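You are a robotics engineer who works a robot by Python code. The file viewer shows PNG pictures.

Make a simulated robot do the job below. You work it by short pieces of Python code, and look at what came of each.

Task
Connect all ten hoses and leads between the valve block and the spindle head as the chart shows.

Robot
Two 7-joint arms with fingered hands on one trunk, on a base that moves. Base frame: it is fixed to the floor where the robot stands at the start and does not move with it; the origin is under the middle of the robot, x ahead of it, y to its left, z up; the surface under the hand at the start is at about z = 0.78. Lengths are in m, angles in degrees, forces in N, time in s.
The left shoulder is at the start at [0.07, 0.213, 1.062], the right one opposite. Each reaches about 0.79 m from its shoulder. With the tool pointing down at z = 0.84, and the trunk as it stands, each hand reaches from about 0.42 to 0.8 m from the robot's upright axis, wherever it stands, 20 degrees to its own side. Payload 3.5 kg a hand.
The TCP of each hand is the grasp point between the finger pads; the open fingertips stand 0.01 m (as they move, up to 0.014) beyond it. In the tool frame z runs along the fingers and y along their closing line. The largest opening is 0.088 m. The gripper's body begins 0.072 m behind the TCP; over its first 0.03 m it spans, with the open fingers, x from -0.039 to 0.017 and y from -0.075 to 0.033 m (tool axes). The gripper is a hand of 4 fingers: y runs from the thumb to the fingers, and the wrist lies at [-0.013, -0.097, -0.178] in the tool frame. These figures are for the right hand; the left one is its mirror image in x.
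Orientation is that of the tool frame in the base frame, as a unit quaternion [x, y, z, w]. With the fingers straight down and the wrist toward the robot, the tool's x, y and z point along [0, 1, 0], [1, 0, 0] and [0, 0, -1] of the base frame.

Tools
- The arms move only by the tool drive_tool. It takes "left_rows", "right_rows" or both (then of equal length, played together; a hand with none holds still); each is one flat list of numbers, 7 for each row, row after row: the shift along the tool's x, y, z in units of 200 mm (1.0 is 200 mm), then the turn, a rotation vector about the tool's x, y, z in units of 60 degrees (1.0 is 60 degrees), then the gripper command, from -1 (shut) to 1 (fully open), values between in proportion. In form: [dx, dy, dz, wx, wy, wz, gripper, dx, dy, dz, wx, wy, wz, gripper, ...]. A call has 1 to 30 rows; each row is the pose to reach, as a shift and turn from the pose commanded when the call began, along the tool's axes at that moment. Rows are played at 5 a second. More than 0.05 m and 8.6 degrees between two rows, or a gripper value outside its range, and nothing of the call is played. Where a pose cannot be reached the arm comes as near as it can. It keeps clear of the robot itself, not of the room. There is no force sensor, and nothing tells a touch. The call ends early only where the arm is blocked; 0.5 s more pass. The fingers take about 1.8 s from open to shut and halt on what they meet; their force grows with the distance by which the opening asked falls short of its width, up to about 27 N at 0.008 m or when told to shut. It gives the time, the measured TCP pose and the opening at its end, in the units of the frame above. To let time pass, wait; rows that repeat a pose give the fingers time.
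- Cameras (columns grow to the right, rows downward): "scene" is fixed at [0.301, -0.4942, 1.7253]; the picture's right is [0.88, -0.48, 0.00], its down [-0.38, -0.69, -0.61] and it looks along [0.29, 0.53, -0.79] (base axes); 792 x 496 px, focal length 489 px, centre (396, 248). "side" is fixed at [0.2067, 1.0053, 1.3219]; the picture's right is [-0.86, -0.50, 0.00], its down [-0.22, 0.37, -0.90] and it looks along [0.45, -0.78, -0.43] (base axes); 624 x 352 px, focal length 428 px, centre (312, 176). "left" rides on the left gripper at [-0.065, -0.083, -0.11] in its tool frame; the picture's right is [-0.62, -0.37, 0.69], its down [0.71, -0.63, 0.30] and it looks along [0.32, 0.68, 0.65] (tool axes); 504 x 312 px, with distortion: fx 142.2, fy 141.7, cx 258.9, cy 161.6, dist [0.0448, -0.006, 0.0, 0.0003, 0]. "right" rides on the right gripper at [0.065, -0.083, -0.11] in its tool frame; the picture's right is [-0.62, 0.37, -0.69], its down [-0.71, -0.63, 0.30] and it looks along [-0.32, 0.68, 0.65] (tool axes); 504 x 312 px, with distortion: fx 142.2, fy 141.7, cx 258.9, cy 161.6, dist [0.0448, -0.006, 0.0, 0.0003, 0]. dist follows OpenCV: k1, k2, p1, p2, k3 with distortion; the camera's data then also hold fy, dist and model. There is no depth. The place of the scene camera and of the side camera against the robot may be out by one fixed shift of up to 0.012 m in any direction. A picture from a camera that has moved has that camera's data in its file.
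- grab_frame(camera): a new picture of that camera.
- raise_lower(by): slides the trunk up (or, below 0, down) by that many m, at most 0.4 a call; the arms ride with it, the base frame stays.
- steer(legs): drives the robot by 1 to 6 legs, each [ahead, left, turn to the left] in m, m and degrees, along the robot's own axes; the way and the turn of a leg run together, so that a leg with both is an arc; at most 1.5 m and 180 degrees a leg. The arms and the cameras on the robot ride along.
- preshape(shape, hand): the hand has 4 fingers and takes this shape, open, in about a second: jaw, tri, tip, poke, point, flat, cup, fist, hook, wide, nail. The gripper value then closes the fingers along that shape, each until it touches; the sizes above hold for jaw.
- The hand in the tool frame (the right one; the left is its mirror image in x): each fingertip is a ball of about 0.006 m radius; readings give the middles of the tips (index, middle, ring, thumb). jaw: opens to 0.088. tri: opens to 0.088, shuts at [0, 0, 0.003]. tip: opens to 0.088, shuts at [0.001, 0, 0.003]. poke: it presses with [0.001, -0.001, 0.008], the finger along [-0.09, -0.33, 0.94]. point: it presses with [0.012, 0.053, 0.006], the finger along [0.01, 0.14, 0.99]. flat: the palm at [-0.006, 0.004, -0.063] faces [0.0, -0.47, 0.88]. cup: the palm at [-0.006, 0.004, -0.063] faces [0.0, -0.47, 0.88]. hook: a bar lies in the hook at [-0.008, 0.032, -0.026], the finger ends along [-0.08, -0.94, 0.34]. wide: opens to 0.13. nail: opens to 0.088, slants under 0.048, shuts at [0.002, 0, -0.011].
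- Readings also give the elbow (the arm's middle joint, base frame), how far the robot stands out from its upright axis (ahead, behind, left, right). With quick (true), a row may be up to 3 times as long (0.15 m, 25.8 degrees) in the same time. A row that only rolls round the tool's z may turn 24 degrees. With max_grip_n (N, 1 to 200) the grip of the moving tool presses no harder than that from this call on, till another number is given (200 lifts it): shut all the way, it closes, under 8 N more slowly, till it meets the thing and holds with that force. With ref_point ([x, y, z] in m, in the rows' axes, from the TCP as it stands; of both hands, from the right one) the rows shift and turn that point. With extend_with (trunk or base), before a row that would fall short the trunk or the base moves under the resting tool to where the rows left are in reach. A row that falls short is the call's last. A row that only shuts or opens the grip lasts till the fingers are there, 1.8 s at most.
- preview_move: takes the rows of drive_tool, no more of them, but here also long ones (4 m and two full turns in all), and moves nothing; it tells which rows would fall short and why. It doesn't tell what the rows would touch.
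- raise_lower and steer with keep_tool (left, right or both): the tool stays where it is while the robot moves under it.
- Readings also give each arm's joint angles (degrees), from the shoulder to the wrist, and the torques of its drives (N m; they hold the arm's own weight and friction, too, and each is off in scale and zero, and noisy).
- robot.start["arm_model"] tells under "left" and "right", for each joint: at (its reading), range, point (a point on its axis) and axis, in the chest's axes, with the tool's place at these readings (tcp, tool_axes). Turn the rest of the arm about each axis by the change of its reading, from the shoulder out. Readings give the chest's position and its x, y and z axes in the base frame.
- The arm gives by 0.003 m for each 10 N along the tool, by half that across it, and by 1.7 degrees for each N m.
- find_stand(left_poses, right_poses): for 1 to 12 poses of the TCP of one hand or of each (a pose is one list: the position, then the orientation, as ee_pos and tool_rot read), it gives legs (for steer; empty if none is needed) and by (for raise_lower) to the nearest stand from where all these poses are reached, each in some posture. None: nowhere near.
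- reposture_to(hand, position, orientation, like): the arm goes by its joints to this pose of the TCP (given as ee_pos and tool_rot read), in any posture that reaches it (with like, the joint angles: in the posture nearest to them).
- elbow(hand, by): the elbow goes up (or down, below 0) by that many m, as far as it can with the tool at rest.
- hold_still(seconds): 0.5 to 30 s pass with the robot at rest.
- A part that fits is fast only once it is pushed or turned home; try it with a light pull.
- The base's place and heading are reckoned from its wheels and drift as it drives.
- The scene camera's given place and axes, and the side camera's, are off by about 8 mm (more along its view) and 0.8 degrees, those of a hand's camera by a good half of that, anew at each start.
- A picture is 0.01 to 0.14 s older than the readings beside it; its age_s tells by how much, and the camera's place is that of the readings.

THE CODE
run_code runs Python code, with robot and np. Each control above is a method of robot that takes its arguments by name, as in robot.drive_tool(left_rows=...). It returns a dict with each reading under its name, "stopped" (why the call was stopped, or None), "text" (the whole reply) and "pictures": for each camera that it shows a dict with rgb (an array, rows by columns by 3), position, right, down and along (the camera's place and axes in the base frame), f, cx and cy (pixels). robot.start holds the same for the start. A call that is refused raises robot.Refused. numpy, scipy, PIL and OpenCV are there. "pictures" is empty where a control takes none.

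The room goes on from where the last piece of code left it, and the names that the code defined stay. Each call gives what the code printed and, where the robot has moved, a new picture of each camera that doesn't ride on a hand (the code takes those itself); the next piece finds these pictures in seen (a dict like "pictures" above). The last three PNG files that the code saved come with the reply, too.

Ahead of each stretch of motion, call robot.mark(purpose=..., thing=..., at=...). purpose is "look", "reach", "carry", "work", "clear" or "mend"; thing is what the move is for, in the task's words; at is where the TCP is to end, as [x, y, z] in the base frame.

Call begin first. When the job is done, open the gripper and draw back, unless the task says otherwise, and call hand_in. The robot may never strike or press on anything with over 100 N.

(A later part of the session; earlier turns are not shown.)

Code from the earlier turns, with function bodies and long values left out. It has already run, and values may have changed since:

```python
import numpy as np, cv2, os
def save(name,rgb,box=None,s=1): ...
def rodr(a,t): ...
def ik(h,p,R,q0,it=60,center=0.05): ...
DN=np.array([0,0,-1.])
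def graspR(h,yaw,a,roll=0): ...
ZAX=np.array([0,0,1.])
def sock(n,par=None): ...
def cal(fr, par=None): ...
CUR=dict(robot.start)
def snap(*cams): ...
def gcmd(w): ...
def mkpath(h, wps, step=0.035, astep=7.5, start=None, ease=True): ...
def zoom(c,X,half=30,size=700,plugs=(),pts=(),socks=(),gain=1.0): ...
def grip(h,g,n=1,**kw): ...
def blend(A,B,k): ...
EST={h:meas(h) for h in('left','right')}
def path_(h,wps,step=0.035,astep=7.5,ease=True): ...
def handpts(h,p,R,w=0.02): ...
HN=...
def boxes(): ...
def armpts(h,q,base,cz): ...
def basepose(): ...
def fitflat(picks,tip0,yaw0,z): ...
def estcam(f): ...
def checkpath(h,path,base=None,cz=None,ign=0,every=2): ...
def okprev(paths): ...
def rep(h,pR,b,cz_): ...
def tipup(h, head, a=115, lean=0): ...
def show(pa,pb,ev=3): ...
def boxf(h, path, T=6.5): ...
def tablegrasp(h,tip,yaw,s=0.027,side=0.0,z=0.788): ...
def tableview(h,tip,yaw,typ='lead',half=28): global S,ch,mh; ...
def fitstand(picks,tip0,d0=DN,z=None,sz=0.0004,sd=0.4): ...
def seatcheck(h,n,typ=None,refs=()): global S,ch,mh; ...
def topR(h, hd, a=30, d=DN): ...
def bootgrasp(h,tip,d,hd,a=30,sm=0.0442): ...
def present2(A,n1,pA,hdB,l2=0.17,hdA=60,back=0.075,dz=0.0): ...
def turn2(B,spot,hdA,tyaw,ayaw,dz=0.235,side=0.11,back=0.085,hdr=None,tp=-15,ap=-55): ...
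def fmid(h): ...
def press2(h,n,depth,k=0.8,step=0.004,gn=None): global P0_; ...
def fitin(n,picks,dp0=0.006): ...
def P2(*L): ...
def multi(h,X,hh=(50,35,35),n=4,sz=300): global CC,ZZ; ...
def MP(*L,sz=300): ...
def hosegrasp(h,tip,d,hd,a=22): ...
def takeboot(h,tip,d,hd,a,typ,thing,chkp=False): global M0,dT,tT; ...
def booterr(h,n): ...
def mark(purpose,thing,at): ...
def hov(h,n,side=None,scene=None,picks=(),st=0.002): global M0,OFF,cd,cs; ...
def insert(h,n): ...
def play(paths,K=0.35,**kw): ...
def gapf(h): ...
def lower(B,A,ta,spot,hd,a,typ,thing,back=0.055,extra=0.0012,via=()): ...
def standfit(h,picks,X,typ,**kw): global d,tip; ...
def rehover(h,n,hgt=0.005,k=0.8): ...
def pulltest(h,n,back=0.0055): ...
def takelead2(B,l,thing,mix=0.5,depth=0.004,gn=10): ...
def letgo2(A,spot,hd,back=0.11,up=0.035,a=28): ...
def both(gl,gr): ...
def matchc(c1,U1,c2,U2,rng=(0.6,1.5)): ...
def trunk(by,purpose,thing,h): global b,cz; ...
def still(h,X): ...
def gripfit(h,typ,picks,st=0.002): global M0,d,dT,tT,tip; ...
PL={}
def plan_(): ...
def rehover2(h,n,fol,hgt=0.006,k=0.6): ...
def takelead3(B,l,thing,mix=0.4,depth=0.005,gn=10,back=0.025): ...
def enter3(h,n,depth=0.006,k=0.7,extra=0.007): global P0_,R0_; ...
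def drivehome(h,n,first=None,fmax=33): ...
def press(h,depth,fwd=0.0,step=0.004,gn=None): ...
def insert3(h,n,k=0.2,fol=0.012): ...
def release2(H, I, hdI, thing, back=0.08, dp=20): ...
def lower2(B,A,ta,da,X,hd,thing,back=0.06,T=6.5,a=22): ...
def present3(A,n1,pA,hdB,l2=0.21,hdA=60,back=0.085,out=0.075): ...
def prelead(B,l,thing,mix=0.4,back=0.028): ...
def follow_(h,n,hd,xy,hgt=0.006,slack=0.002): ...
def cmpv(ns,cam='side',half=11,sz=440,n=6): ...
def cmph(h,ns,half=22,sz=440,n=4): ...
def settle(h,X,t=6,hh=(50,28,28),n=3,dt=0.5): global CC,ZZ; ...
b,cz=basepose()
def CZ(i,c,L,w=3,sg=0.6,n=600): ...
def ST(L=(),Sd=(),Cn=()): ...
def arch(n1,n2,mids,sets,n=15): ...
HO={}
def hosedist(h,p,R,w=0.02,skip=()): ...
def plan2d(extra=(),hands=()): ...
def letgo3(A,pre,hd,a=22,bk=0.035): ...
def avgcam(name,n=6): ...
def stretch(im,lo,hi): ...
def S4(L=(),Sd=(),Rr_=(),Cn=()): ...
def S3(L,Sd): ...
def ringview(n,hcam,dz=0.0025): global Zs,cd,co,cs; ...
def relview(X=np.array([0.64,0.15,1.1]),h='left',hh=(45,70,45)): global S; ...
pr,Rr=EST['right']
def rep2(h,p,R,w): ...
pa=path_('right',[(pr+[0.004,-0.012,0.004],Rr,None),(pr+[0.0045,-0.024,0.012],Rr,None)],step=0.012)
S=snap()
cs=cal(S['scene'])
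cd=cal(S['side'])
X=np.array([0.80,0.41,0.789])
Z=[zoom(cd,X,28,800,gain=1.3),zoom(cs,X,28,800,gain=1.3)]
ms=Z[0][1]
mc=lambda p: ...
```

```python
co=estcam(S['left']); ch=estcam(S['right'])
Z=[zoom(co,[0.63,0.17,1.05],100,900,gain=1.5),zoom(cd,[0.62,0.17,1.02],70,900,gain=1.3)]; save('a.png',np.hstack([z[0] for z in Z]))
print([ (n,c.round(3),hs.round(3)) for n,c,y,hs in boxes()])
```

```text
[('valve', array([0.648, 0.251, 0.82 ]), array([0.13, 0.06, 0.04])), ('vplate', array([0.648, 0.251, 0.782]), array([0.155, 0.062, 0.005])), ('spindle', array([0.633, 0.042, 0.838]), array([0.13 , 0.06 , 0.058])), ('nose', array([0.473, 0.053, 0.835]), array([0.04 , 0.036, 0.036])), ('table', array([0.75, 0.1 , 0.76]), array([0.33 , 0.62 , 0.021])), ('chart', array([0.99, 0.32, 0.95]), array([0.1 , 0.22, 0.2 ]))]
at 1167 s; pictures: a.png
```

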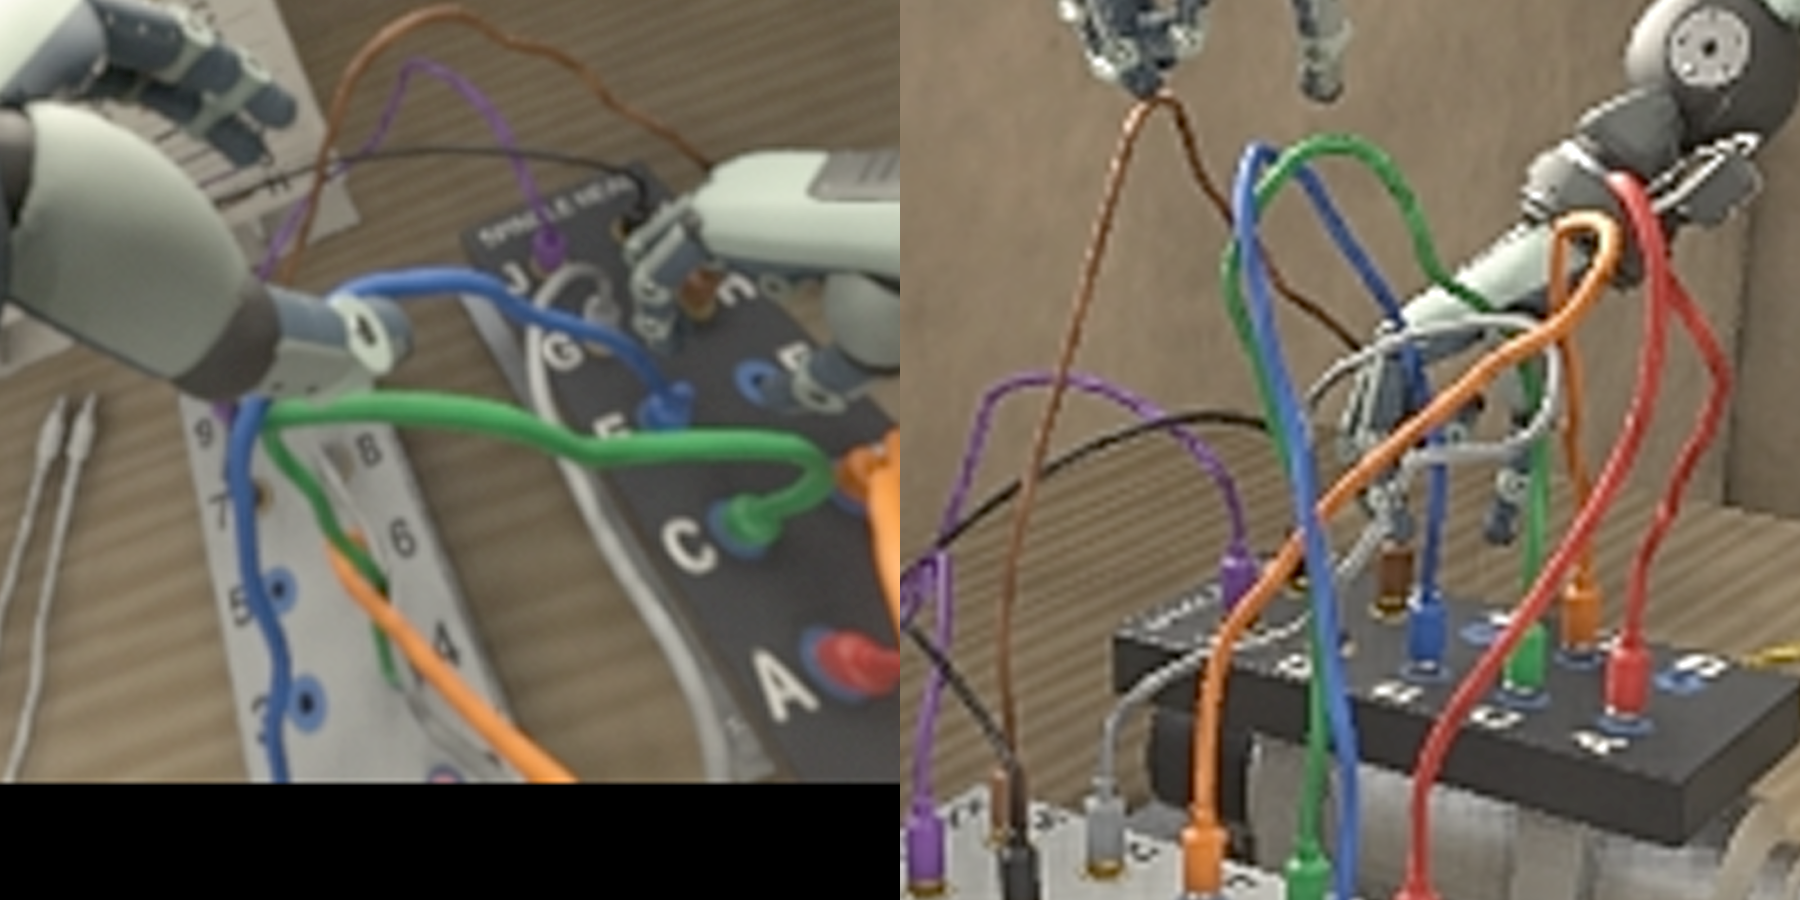

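```python
HO['blue']=arch('1','E',[[0.6,0.245,1.03],[0.645,0.19,1.125],[0.645,0.11,1.05]],S4([(278,770),(280,660),(252,590),(240,500),(250,420),(345,293),(430,280),(490,288),(530,313),(600,335),(640,370)],[(1348,880),(1348,760),(1330,640),(1310,530),(1295,420),(1265,320),(1243,230),(1248,165),(1262,150),(1310,185),(1350,245),(1385,295),(1415,365),(1437,470),(1432,570)]))
HO['green']=arch('4','C',[[0.62,0.22,1.05],[0.63,0.19,1.12],[0.60,0.11,1.05]],S4([(385,670),(375,575),(325,520),(290,465),(272,425),(330,410),(420,408),(520,425),(590,452),(700,445),(790,447),(822,468),(790,505)],[(1312,820),(1318,700),(1310,580),(1280,450),(1250,350),(1228,275),(1275,180),(1330,143),(1380,165),(1415,215),(1440,270),(1490,305),(1530,370),(1540,480),(1530,600)]))
def armdist(h,path,czz=None,every=2):
    q=np.radians(CUR[h+'_joint angles']); Rb=rodr(ZAX,np.radians(b[2])); c_=cz if czz is None else czz; c0=np.array([b[0]+0.003,b[1],c_]); out=[]
    for i,(p,R,g) in enumerate(path):
        if i%every and i!=len(path)-1: continue
        q,e,m=ik(h,Rb.T@(p-c0),Rb.T@R,q,it=30); X,r=handpts(h,p,R,max(0.008,(g+1)*0.044)); X2,r2=armpts(h,q,b,c_); X=np.vstack([X,X2]); r=np.r_[r,r2]
        for k,Cc in HO.items():
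            D=np.linalg.norm(X[:,None]-Cc[None,::4],axis=2)-r[:,None]-0.003; a,j=np.unravel_index(D.argmin(),D.shape); out.append((round(float(D[a,j]),3),k,HN[a],i))
    out.sort(); seen_=set(); res=[]
    for o in out:
        if o[1] not in seen_: seen_.add(o[1]); res.append(o)
    return res[:3]
b,cz=basepose(); pgW,RgW=tablegrasp('left',*PL['W2'],0.0575,-0.0005,0.7865); pL,RL=EST['left']; pr,Rr=EST['right']
print(armdist('left',[(pgW,RgW,gcmd(0.0165))],cz-0.09),rep('left',(pgW+[0,0,0.135],RgW),b,cz))
pl_=path_('left',[(pL+[0.008,0.05,0.03],None,None),(np.array([0.735,0.37,1.13]),blend((pL,RL),(pL,RgW),0.6)[1],None),(pgW+[0,0,0.135],RgW,gcmd(0.022))],step=0.04)
pr_=path_('right',[(pr+[-0.004,-0.02,0.018],Rr,None),(pr+[-0.012,-0.07,0.045],Rr,None),(np.array([0.585,-0.115,1.06]),topR('right',70,22),gcmd(0.028))],step=0.025)
print(armdist('left',pl_),armdist('right',pr_)); checkpath('left',pl_); checkpath('right',pr_); print(rep('right',(np.array([0.585,-0.115,0.97]),topR('right',70,22)),b,cz-0.09))
P={'left':pl_,'right':pr_}; print(okprev(P))
```

```text
cable res [ 0.2 -0.4  0.3 -0.2  0.3  0.7 -0.6  0.8 -0.7  0.3 -0.2 -0.1 -0.  -0.1  0.1 -0.  -0.   0.1 -0.6  0.1 -0.  -0.1  0.1  0.1  0.   0.1]
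1 E len 0.511
[[0.562, 0.282, 0.901], [0.567, 0.272, 0.947], [0.58, 0.263, 0.991], [0.597, 0.247, 1.03], [0.616, 0.235, 1.069], [0.637, 0.22, 1.104], [0.653, 0.187, 1.124], [0.651, 0.15, 1.109], [0.641, 0.126, 1.078], [0.631, 0.107, 1.045], [0.626, 0.092, 1.009], [0.627, 0.078, 0.972]]
cable res [ 0.3 -0.2  0.3 -0.3 -0.5  0.7 -0.5  0.2 -0.2 -0.1  0.2  0.1  0.1 -0.1  0.  -0.  -0.  -0.4  0.6 -0.6  0.8 -0.3  0.2 -0.6  0.3  0.1 -0.1  0.1]
4 C len 0.508
[[0.602, 0.23, 0.901], [0.602, 0.225, 0.941], [0.612, 0.213, 0.98], [0.622, 0.212, 1.019], [0.635, 0.213, 1.056], [0.643, 0.218, 1.095], [0.632, 0.198, 1.126], [0.617, 0.162, 1.121], [0.608, 0.139, 1.087], [0.601, 0.104, 1.061], [0.592, 0.078, 1.028], [0.589, 0.07, 0.982]]
[(0.013, 'blue', 'fa1', 0), (0.035, 'red', 'elbow', 0), (0.044, 'orange', 'j5', 0)] m22 0.064 cam/chart
[(0.019, 'green', 'th', 0), (0.027, 'blue', 'th', 0), (0.078, 'red', 'fa3', 14)] [(0.005, 'brown', 'ringA', 0), (0.005, 'orange', 'th1', 0), (0.016, 'blue', 'idx', 0)]
left rows 15 min margin 22 ikerr 0.000 closest 0.064 ('cam', 'chart', 14)
right rows 11 min margin 12 ikerr 0.000 closest 0.004 ('idx1', 'G', 0)
m11 0.118 th/D
True
at 1167 s; pictures: scene, side
```

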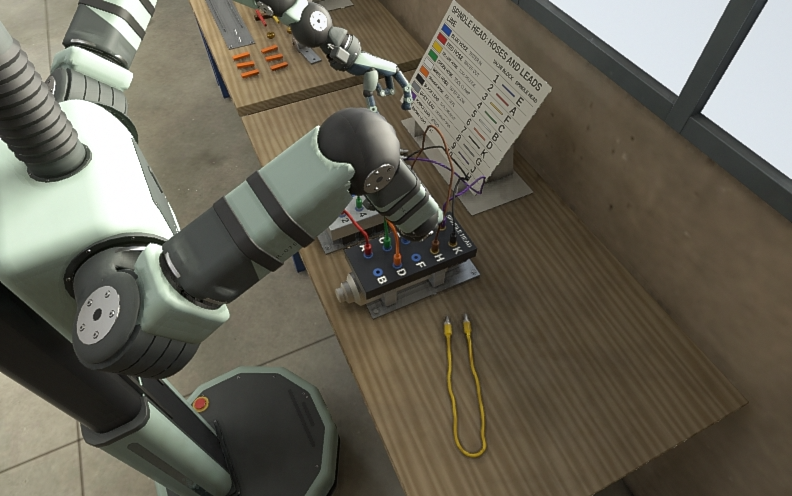

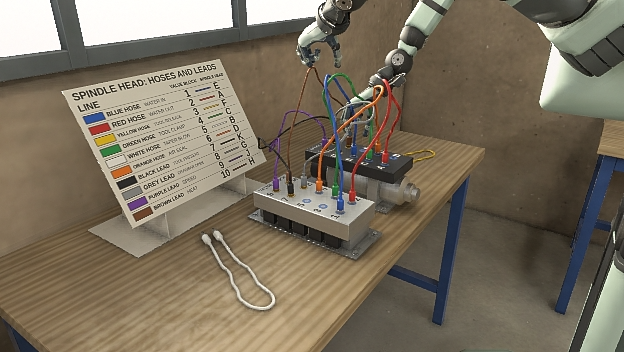

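```python
mark('reach','white hose plug',pgW); play(P); print(CUR['left_elbow'])
p,R=EST['left']; q=np.radians(CUR['left_joint angles']); X2,r2=armpts('left',q,b,cz); print(X2.round(3))
print(armdist('left',[(pgW+[0,0,0.045],RgW,gcmd(0.02))],cz-0.09),armdist('left',[(pgW,RgW,gcmd(0.0165))],cz-0.09))
```

```text
left at [0.7839 0.4178 0.9201] err mm [ 2.4 -0.6 -1.4] deg [-0.1 -0.2 -0.1] open 0.0203 q [ 81   1   6  15  48 -35  23] t 1170.7
right at [ 0.585  -0.1143  1.0601] err mm [-0.   0.7  0.1] deg [-0.1 -0.   0.1] open 0.025 q [149   7  -1 133  -3  26  20] t 1170.7
[0.4693, 0.2855, 1.1846]
[[0.683 0.285 1.126]
 [0.629 0.285 1.142]
 [0.575 0.286 1.157]
 [0.522 0.286 1.172]
 [0.468 0.286 1.187]]
[(0.014, 'blue', 'fa1', 0), (0.036, 'green', 'fa1', 0), (0.039, 'red', 'elbow', 0)] [(0.014, 'blue', 'fa1', 0), (0.035, 'red', 'elbow', 0), (0.046, 'orange', 'j5', 0)]
at 1171 s; pictures: scene, side
```

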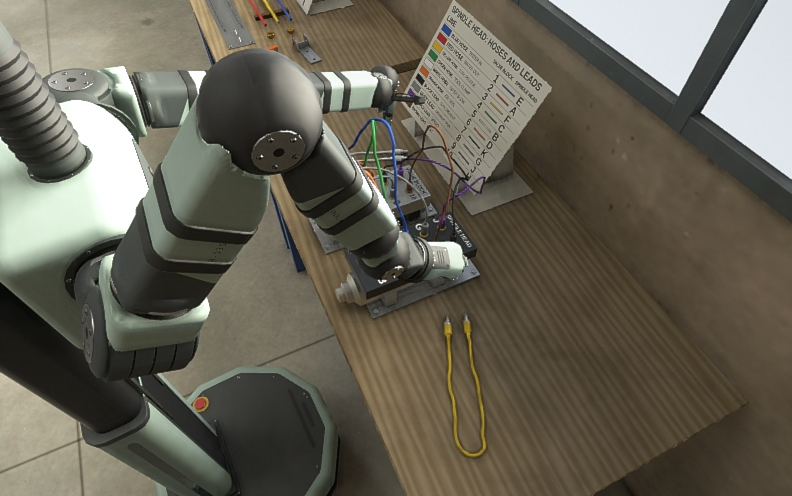

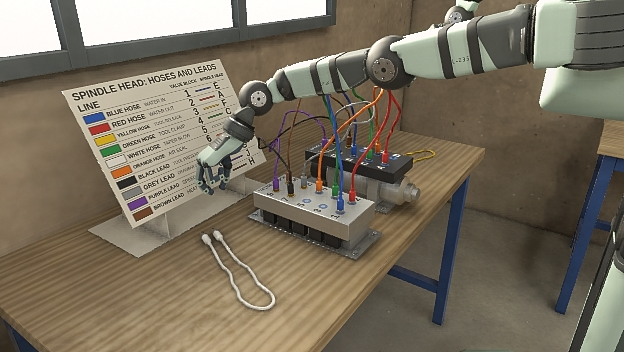

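```python
def armfine(h,p,R,czz):
    q=np.radians(CUR[h+'_joint angles']); Rb=rodr(ZAX,np.radians(b[2])); c0=np.array([b[0]+0.003,b[1],czz]); q,e,m=ik(h,Rb.T@(p-c0),Rb.T@R,q,it=60); X2,r2=armpts(h,q,b,czz)
    X=np.array([X2[0]+(X2[-1]-X2[0])*t for t in np.linspace(0,1,21)]); r=np.interp(np.linspace(0,1,21),np.linspace(0,1,5),r2)
    o=sorted((round(float((np.linalg.norm(X[:,None]-Cc[None,::3],axis=2)-r[:,None]).min()-0.003),3),k) for k,Cc in HO.items())
    return 'e%.3f m%d q4 %d'%(e,m,np.degrees(q[3])),X2[0].round(3),X2[-1].round(3),o[:2]
tipW,yawW=PL['W2']
for dy in (0,-8,-14):
  for a in (90,84,96):
    R_=graspR('left',yawW+dy,a); print(dy,a,R_[:,2].round(2),*armfine('left',pgW,R_,cz-0.09))
```

```text
0 90 [ 0. -0. -1.] e0.000 m21 q4 24 [0.667 0.314 0.996] [0.466 0.289 1.092] [(0.009, 'blue'), (0.033, 'red')]
0 84 [ 0.09 -0.05 -0.99] e0.000 m25 q4 30 [0.665 0.304 0.999] [0.47  0.298 1.109] [(0.009, 'blue'), (0.039, 'orange')]
0 96 [-0.09  0.05 -0.99] e0.009 m3 q4 5 [0.668 0.321 0.995] [0.453 0.317 1.058] [(0.019, 'blue'), (0.054, 'orange')]
-8 90 [ 0. -0. -1.] e0.000 m24 q4 29 [0.665 0.308 0.998] [0.47  0.294 1.106] [(0.01, 'blue'), (0.039, 'red')]
-8 84 [ 0.09 -0.06 -0.99] e0.000 m26 q4 28 [0.672 0.323 1.019] [0.467 0.33  1.108] [(0.036, 'blue'), (0.065, 'orange')]
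-8 96 [-0.09  0.06 -0.99] e0.000 m16 q4 18 [0.669 0.321 0.997] [0.463 0.299 1.08 ] [(0.016, 'blue'), (0.041, 'red')]
-14 90 [ 0. -0. -1.] e0.000 m28 q4 30 [0.667 0.312 1.007] [0.47  0.31  1.113] [(0.021, 'blue'), (0.05, 'orange')]
-14 84 [ 0.08 -0.07 -0.99] e1.186 m0 q4 2 [0.255 0.08  1.638] [0.202 0.156 1.435] [(0.39, 'red'), (0.441, 'orange')]
-14 96 [-0.08  0.07 -0.99] e0.000 m21 q4 27 [0.666 0.311 0.996] [0.468 0.29  1.098] [(0.008, 'blue'), (0.034, 'red')]
at 1171 s; pictures: none, as the robot has not moved
```

```python
trunk(-0.09,'reach','white hose plug','left'); tableview('left',tipW,yawW,'hose',half=30); print(CUR['left_elbow'],CUR['left_joint angles'])
```

```text
chest 1.1717 t 1172.4 [0.7826 0.4178 0.8319] [ 0.5851 -0.115   0.9708]
[0.4681, 0.2849, 1.1017] [81.5, 0.6, 5.0, 15.6, 46.7, -34.7, 24.1]
at 1172 s; pictures: scene, side, a.png
```

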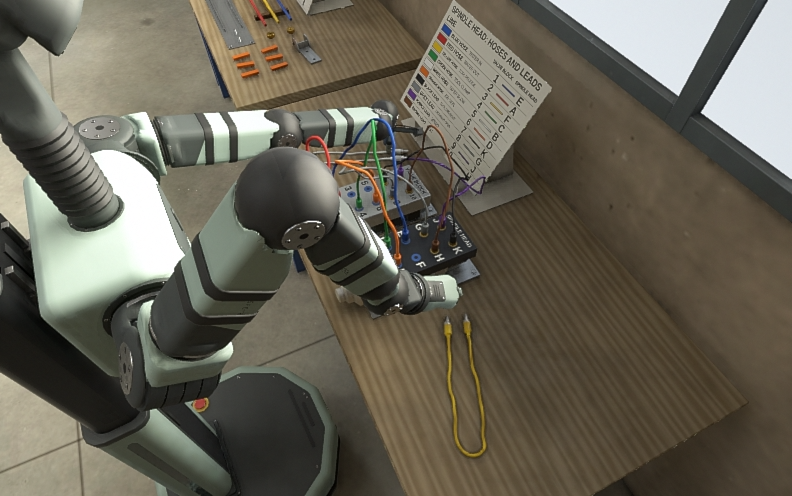

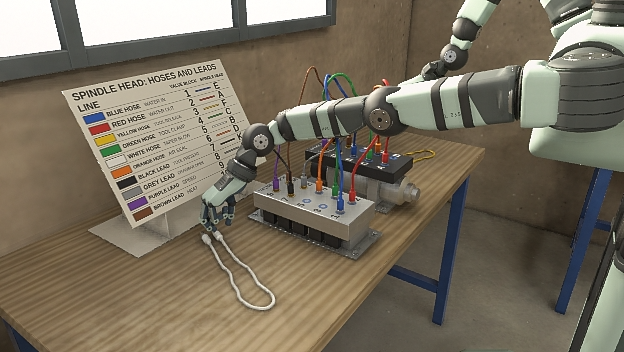

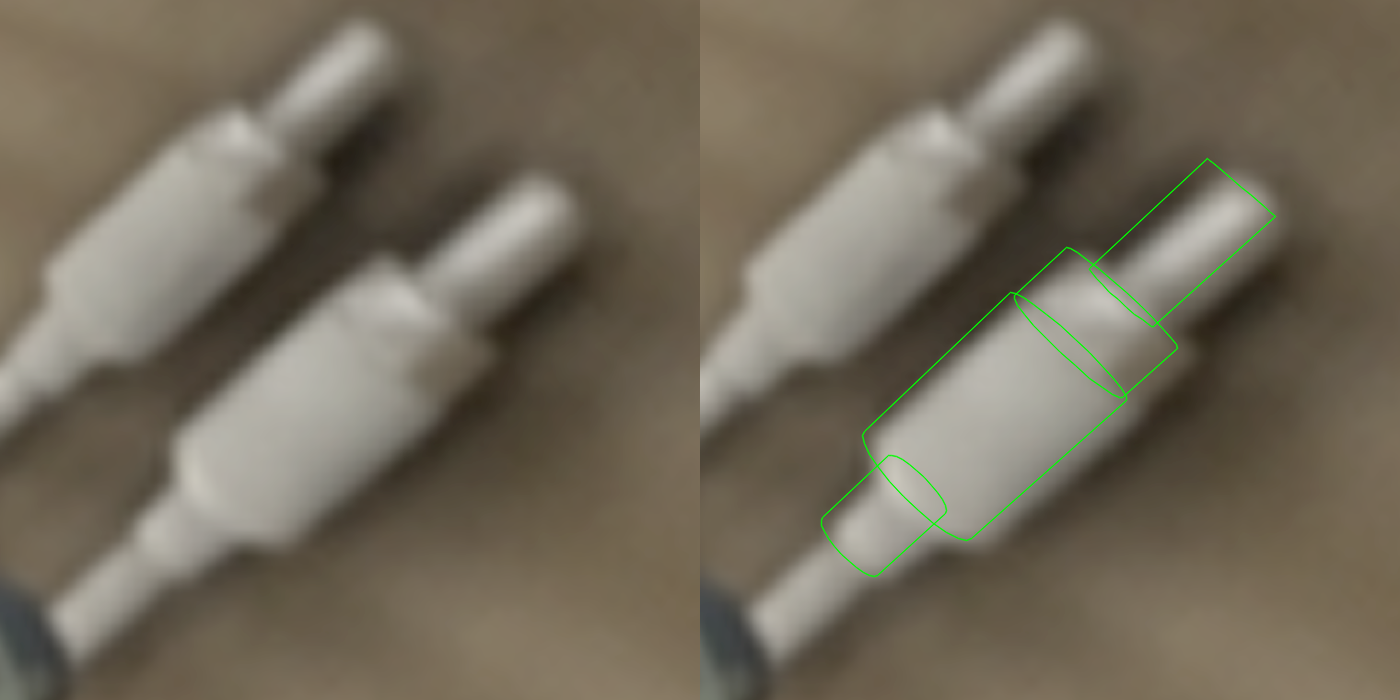

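```python
tipW,yawW=fitflat([(ch,0.0,mh((558,196)),0.6),(ch,0.015,mh((443,304)),0.6),(ch,0.043,mh((230,497)),0.5),(ch,0.053,mh((163,553)),0.6),(ch,None,mh((75,630)),0.8)],tipW,yawW,0.7885)
pgW,_=tablegrasp('left',tipW,yawW,0.0575,-0.0005,0.7865); RgW=graspR('left',yawW-5,87)
pa=path_('left',[(pgW+[0,0,0.015],RgW,gcmd(0.0165)),(pgW,RgW,gcmd(0.0165))],step=0.014); print(armfine('left',pgW,RgW,cz))
if okprev({'left':pa}):
    mark('reach','white hose plug',pgW); play({'left':pa}); tableview('left',tipW,yawW,'hose',half=34); print(CUR['left_fingertips'],cz,basepose()[1])
```

```text
flat [  0.833    0.3916 -26.2649] [ 0.4  0.  -0.6  0.3  0.2 -0.6 -0.1  0.3  0.3]
('e0.000 m25 q4 30', array([0.665, 0.305, 1.001]), array([0.471, 0.298, 1.111]), [(0.011, 'blue'), (0.041, 'orange')])
left at [0.7824 0.4166 0.7893] err mm [ 1.2 -0.   2.8] deg [ 0.2 -0.1  0.1] open 0.0169 q [ 81   4  14  24  42 -21  22] t 1173.9
[[-0.0068, 0.0145, 0.003], [0.0085, 0.0135, 0.0032], [0.0209, -0.0054, -0.0455], [-0.0001, -0.0139, 0.0018]] 1.1717 1.1712
at 1174 s; pictures: scene, side, a.png
```

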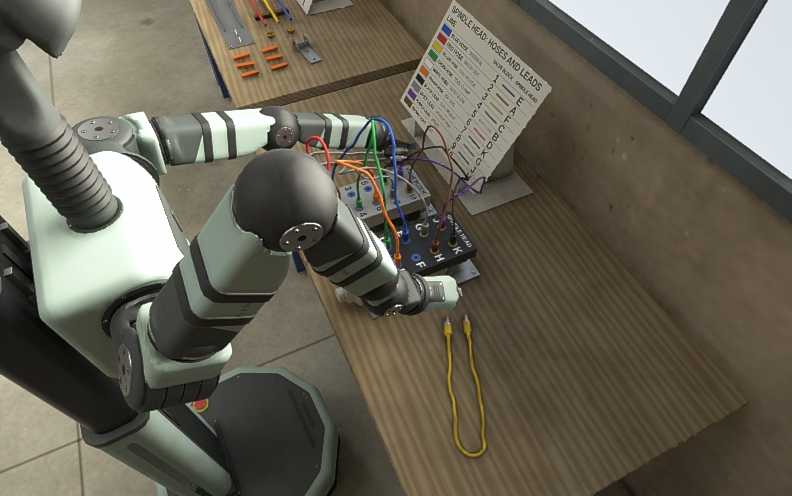

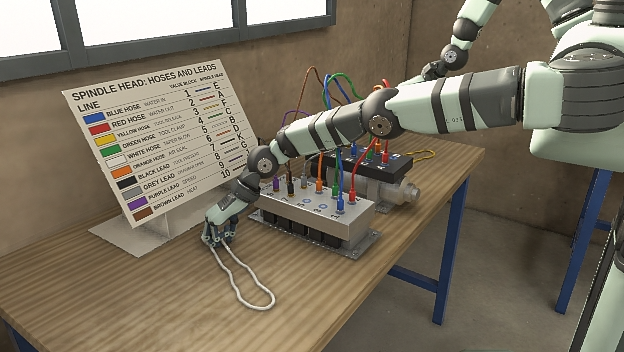

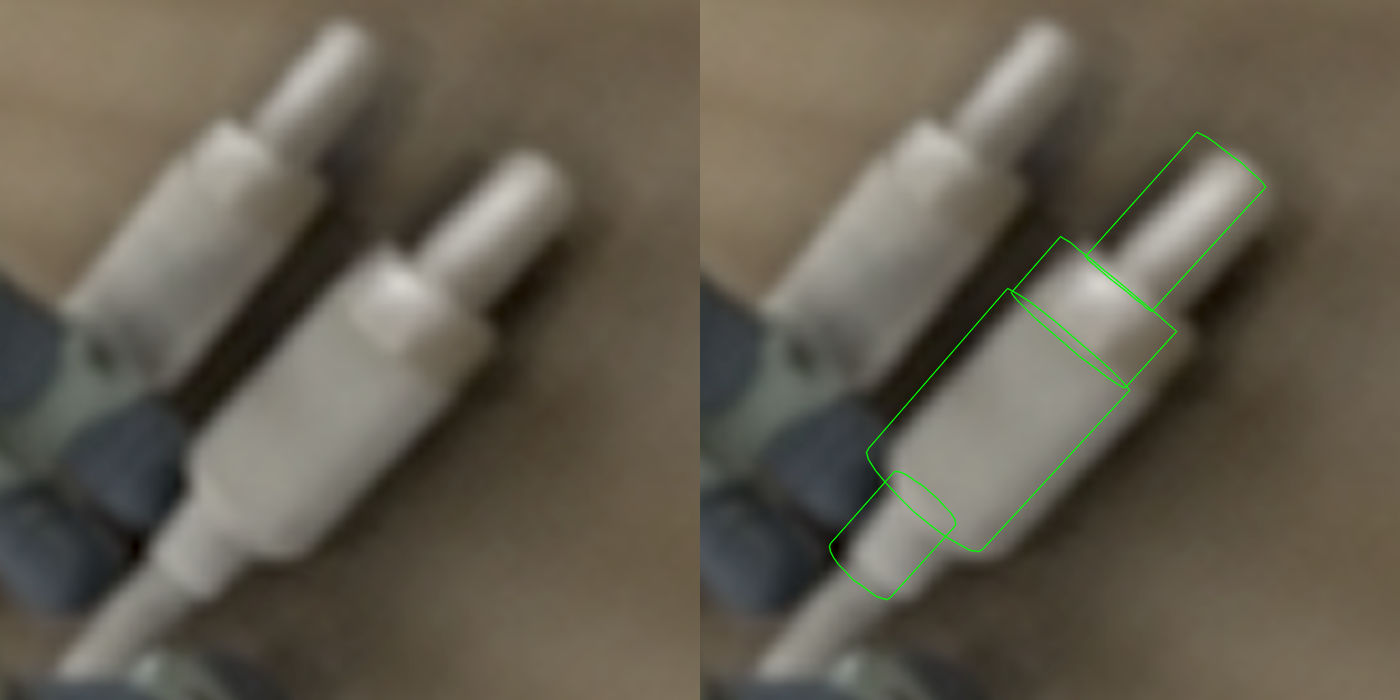

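```python
grip('left',-1,n=3,max_grip_n=10); print(gapf('left'),CUR['left_fingertips']); tableview('left',tipW,yawW,'hose',half=40)
```

```text
left open 0.0 tips [[-0.0076, 0.0062, 0.0046], [0.0013, -0.0112, 0.0036]] t 1175.1
16.9 [[-0.0076, 0.0062, 0.0046], [0.0085, 0.0052, 0.004], [0.0209, -0.0054, -0.0455], [0.0013, -0.0112, 0.0036]]
at 1176 s; pictures: scene, side, a.png
```

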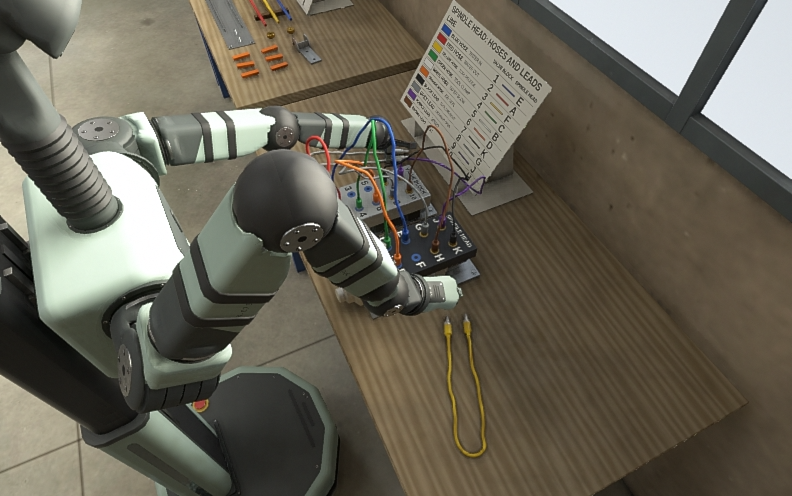

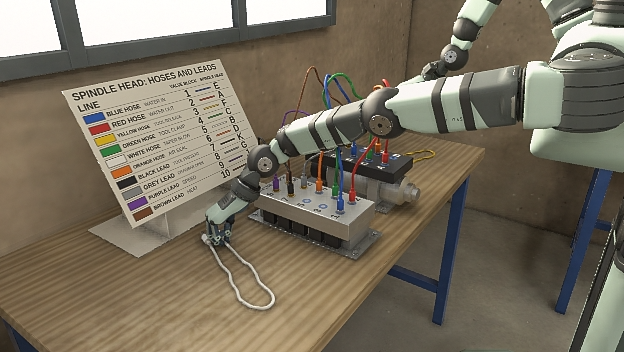

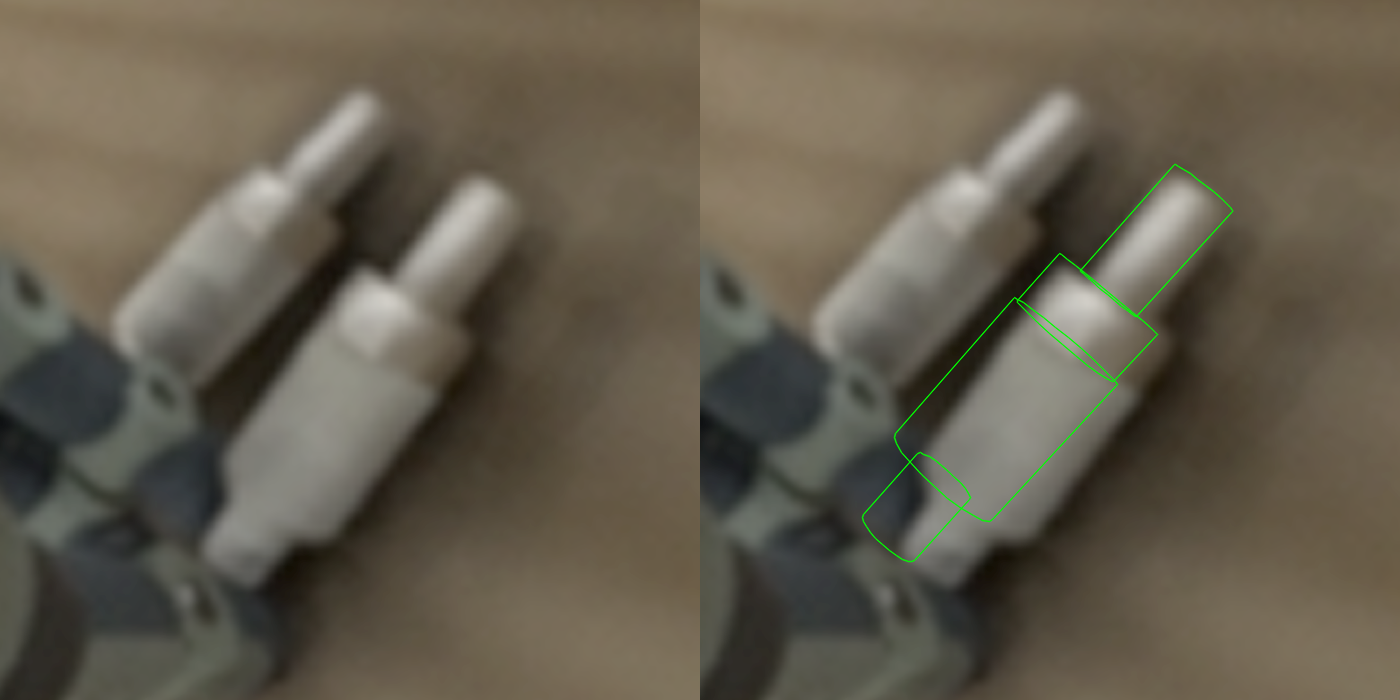

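```python
trunk(0.09,'carry','white hose','left')
p,R=EST['left']; Ru=tipup('left',-28,92)
pa=path_('left',[(np.array([0.765,0.44,1.0]),blend((p,R),(p,Ru),0.25)[1],None),(np.array([0.735,0.455,1.17]),blend((p,R),(p,Ru),0.75)[1],None),(np.array([0.73,0.455,1.27]),Ru,None)],step=0.032)
pa+=mkpath('left',[(np.array([0.73,0.452,1.345]),Ru,None)],step=0.012,start=pa[-1][:2])
print(armdist('left',pa))
if checkpath('left',pa)>0.005 and okprev({'left':pa}):
    play({'left':pa}); print(gapf('left')); S=snap(); X=np.array([0.74,0.45,0.87])
    save('a.png',np.hstack([zoom(cal(S['side']),X,60,600,gain=1.3)[0],zoom(cal(S['scene']),X,60,600,gain=1.3)[0],zoom(estcam(S['left']),EST['left'][0]-[0,0,0.03],110,600,gain=1.3)[0]]))
```

```text
chest 1.2578 t 1177.4 [0.7825 0.4158 0.874 ] [ 0.5861 -0.1147  1.0583]
[(0.045, 'blue', 'j5', 0), (0.048, 'green', 'j5', 0), (0.094, 'red', 'fa3', 0)]
left rows 23 min margin 31 ikerr 0.000 closest 0.075 ('cam', '9', 0)
left at [0.7282 0.4532 1.3457] err mm [-1.8  1.2  0.7] deg [-0.2  0.1 -0.2] open 0.0 q [153  72  35 109  16  35  21] t 1182.9
13.0
at 1184 s; pictures: scene, side, a.png
```

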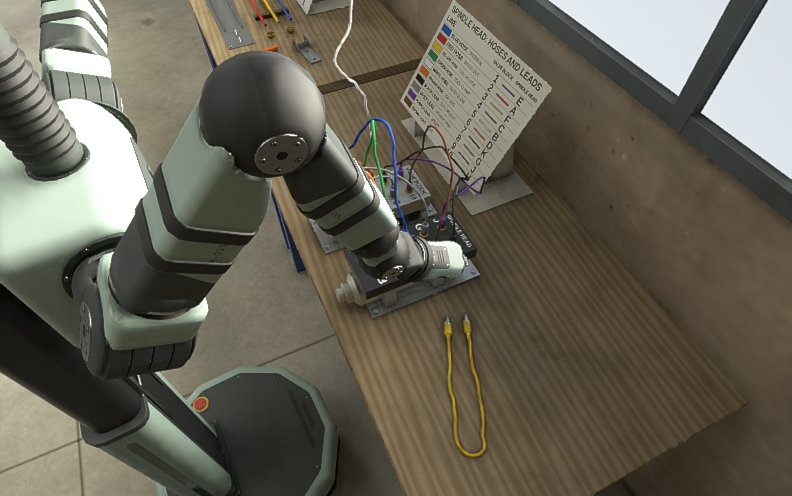

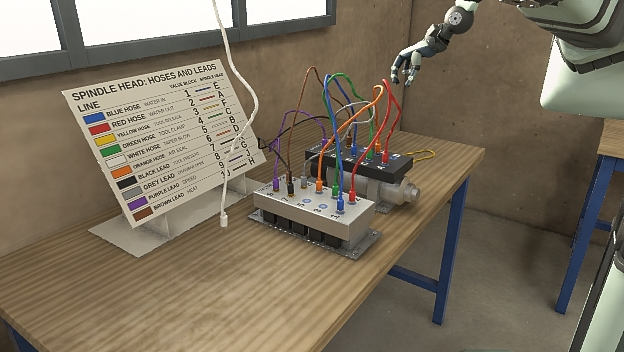

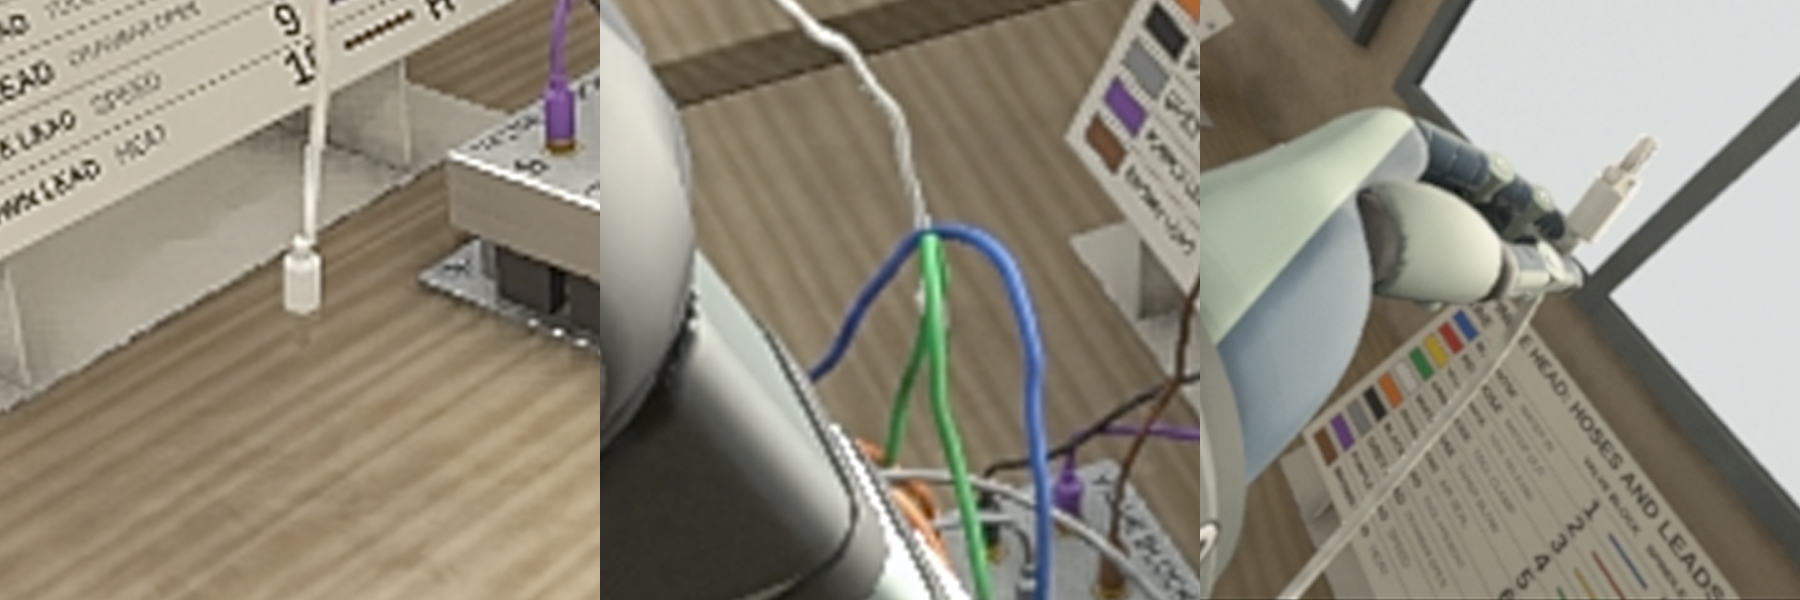

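```python
cd=cal(S['side']); cs=cal(S['scene']); m1=zoom(cd,X,60,600)[1]; m2=zoom(cs,X,60,600)[1]
tw,dw=fitstand([(cd,0.0,m1((303,347)),0.8),(cd,0.0325,m1((302,282)),0.5),(cs,0.0325,m2((333,302)),1.5),(cs,None,m2((322,215)),1.5)],np.array([0.74,0.45,0.83])); offW=tw-EST['left'][0]; print(offW)
p,R=EST['left']; TU=lambda hd:tipup('left',hd,92)
pa=boxf('left',path_('left',[(np.array([0.69,0.43,1.55]),TU(-42),None),(np.array([0.63,0.33,1.685]),TU(-58),None),(np.array([0.57,0.14,1.695]),TU(-74),None),(np.array([0.535,0.01,1.68]),TU(-80),None),(np.array([0.53,-0.005,1.60]),TU(-80),None),(np.array([0.53,-0.005,1.50]),TU(-80),None)],step=0.034))
print(len(pa),[(x[0]+offW).round(2).tolist() for x in pa[::2]])
print(min(np.linalg.norm(Cc-(x[0]+offW),axis=1).min() for x in pa for Cc in HO.values())); show(pa,[(*EST['right'],0)],6); print(okprev({'left':pa}))
Xr,rr=handpts('right',*EST['right']); print(Xr[[0,16,17,19]].round(3),CUR['right_elbow'])
```

```text
res [ 0.   0.1  0.3 -0.2 -0.3 -0.4  0.8  0.1] sd mm [3.2 3.4 2.1] deg [3.5 3.6] tip [0.7513 0.4397 0.8381] d [ 0.052  0.029 -0.998] lean 3
[ 0.0219 -0.0127 -0.5072]
35 [[0.75, 0.44, 0.84], [0.75, 0.44, 0.85], [0.74, 0.44, 0.89], [0.73, 0.43, 0.94], [0.72, 0.42, 1.01], [0.7, 0.4, 1.07], [0.68, 0.37, 1.12], [0.66, 0.33, 1.16], [0.64, 0.27, 1.18], [0.62, 0.21, 1.19], [0.6, 0.15, 1.19], [0.58, 0.08, 1.18], [0.57, 0.03, 1.16], [0.56, -0.0, 1.12], [0.55, -0.02, 1.07], [0.55, -0.02, 1.02], [0.55, -0.02, 1.0], [0.55, -0.02, 0.99]]
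0.0598245850465489
0 [0.729 0.452 1.347] [ 0.586 -0.115  1.058] d 0.652 L m36 e0.000 R m12 e0.000 gap 0.474 wrist/cam
6 [0.712 0.444 1.451] [ 0.586 -0.115  1.058] d 0.695 L m39 e0.000 R m12 e0.000 gap 0.526 wrist/cam
12 [0.66  0.386 1.627] [ 0.586 -0.115  1.058] d 0.761 L m21 e0.000 R m12 e0.000 gap 0.582 elbow/cam
18 [0.595 0.225 1.692] [ 0.586 -0.115  1.058] d 0.719 L m15 e0.000 R m12 e0.000 gap 0.495 th/elbow
24 [0.544 0.045 1.671] [ 0.586 -0.115  1.058] d 0.634 L m18 e0.000 R m12 e0.000 gap 0.325 th/elbow
30 [ 0.53  -0.005  1.532] [ 0.586 -0.115  1.058] d 0.489 L m29 e0.000 R m12 e0.000 gap 0.222 th/fa2
34 [ 0.53  -0.005  1.5  ] [ 0.586 -0.115  1.058] d 0.459 L m26 e0.000 R m12 e0.000 gap 0.206 th/fa2
True
[[ 0.604 -0.113  1.058]
 [ 0.509 -0.15   1.172]
 [ 0.468 -0.155  1.218]
 [ 0.506 -0.065  1.194]] [0.3572, -0.1817, 1.4971]
at 1188 s; pictures: scene, side
```

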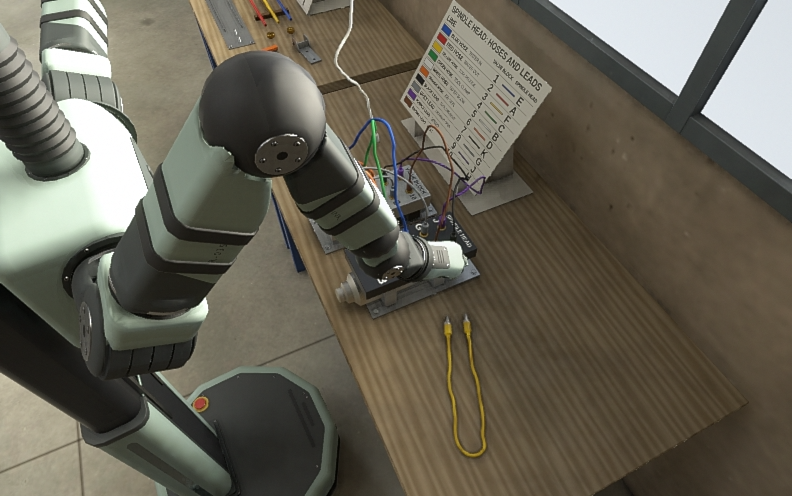

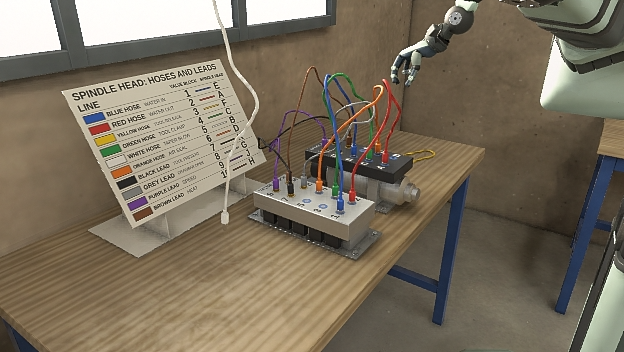

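```python
pa=boxf('left',path_('left',[(np.array([0.69,0.43,1.55]),TU(-42),None),(np.array([0.63,0.33,1.685]),TU(-58),None),(np.array([0.57,0.14,1.695]),TU(-74),None),(np.array([0.538,0.03,1.675]),TU(-80),None),(np.array([0.533,0.018,1.59]),TU(-80),None),(np.array([0.533,0.018,1.50]),TU(-80),None)],step=0.0425))
pr_=path_('right',[(np.array([0.52,-0.10,0.985]),topR('right',72,22),None)],step=0.02)
P={'left':pa,'right':pr_}; print(len(pa),len(pr_)); checkpath('right',pr_); print(armdist('right',pr_))
if len(pa)<=30 and okprev(P):
    mark('carry','white hose',pa[-1][0]); play(P); X=np.array([0.536,-0.005,1.01]); multi('right',X,hh=(70,45,45))
```

```text
29 7
right rows 7 min margin 3 ikerr 0.000 closest 0.113 ('th', 'spindle', 6)
[(0.126, 'orange', 'idx', 6), (0.15, 'brown', 'idx', 0), (0.158, 'red', 'th', 6)]
left at [0.532  0.0172 1.5001] err mm [-1.  -0.8  0.1] deg [0.1 0.  0.1] open 0.0 q [146  38  89 120  39  17  58] t 1197.5
right at [ 0.5204 -0.0985  0.9862] err mm [0.4 1.5 1.2] deg [ 0.3 -0.1 -0.1] open 0.025 q [133  11   1 142  -7  49  11] t 1197.5
at 1198 s; pictures: scene, side, a.png
```

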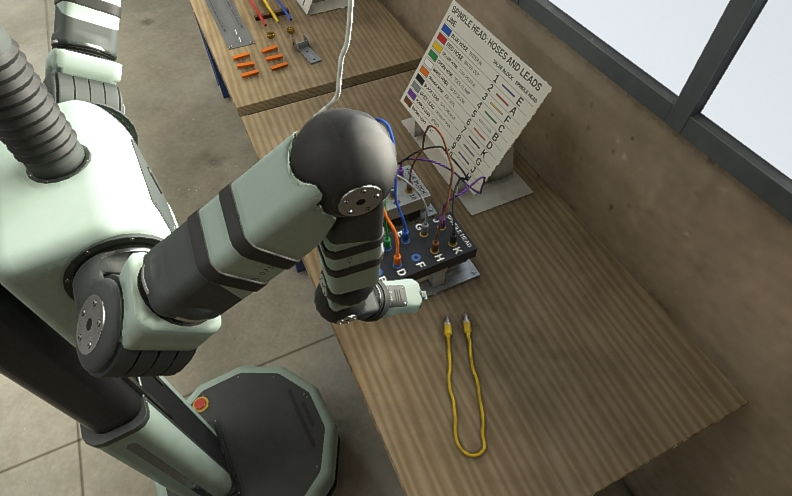

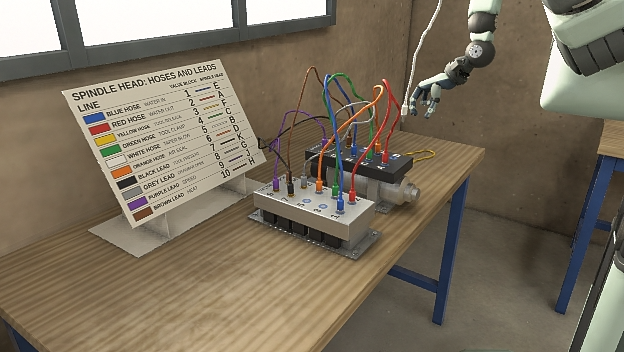

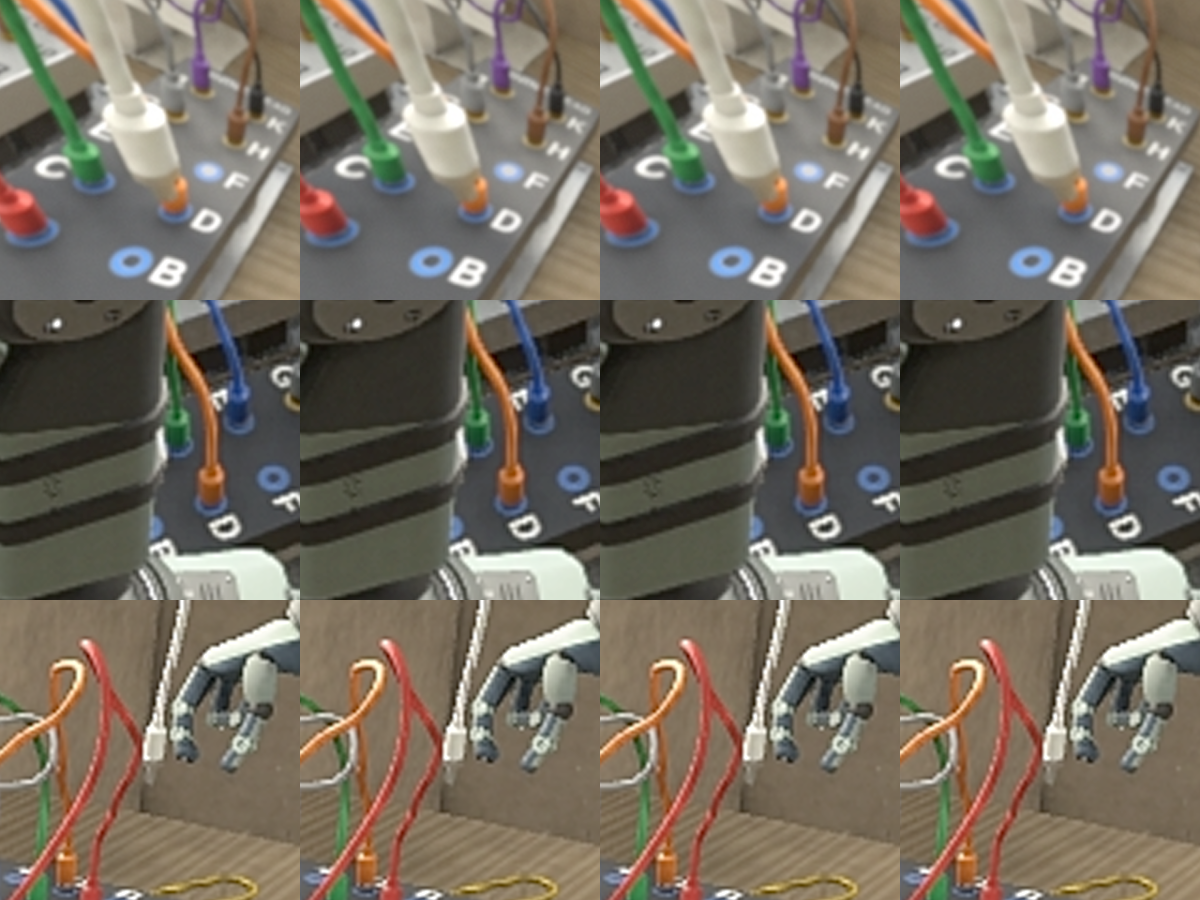

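```python
X=np.array([0.533,-0.003,1.015]); settle('right',X,t=0.5,hh=(55,28,22),n=4,dt=0.5)
```

```text
at 1200 s; pictures: scene, side, a.png
```

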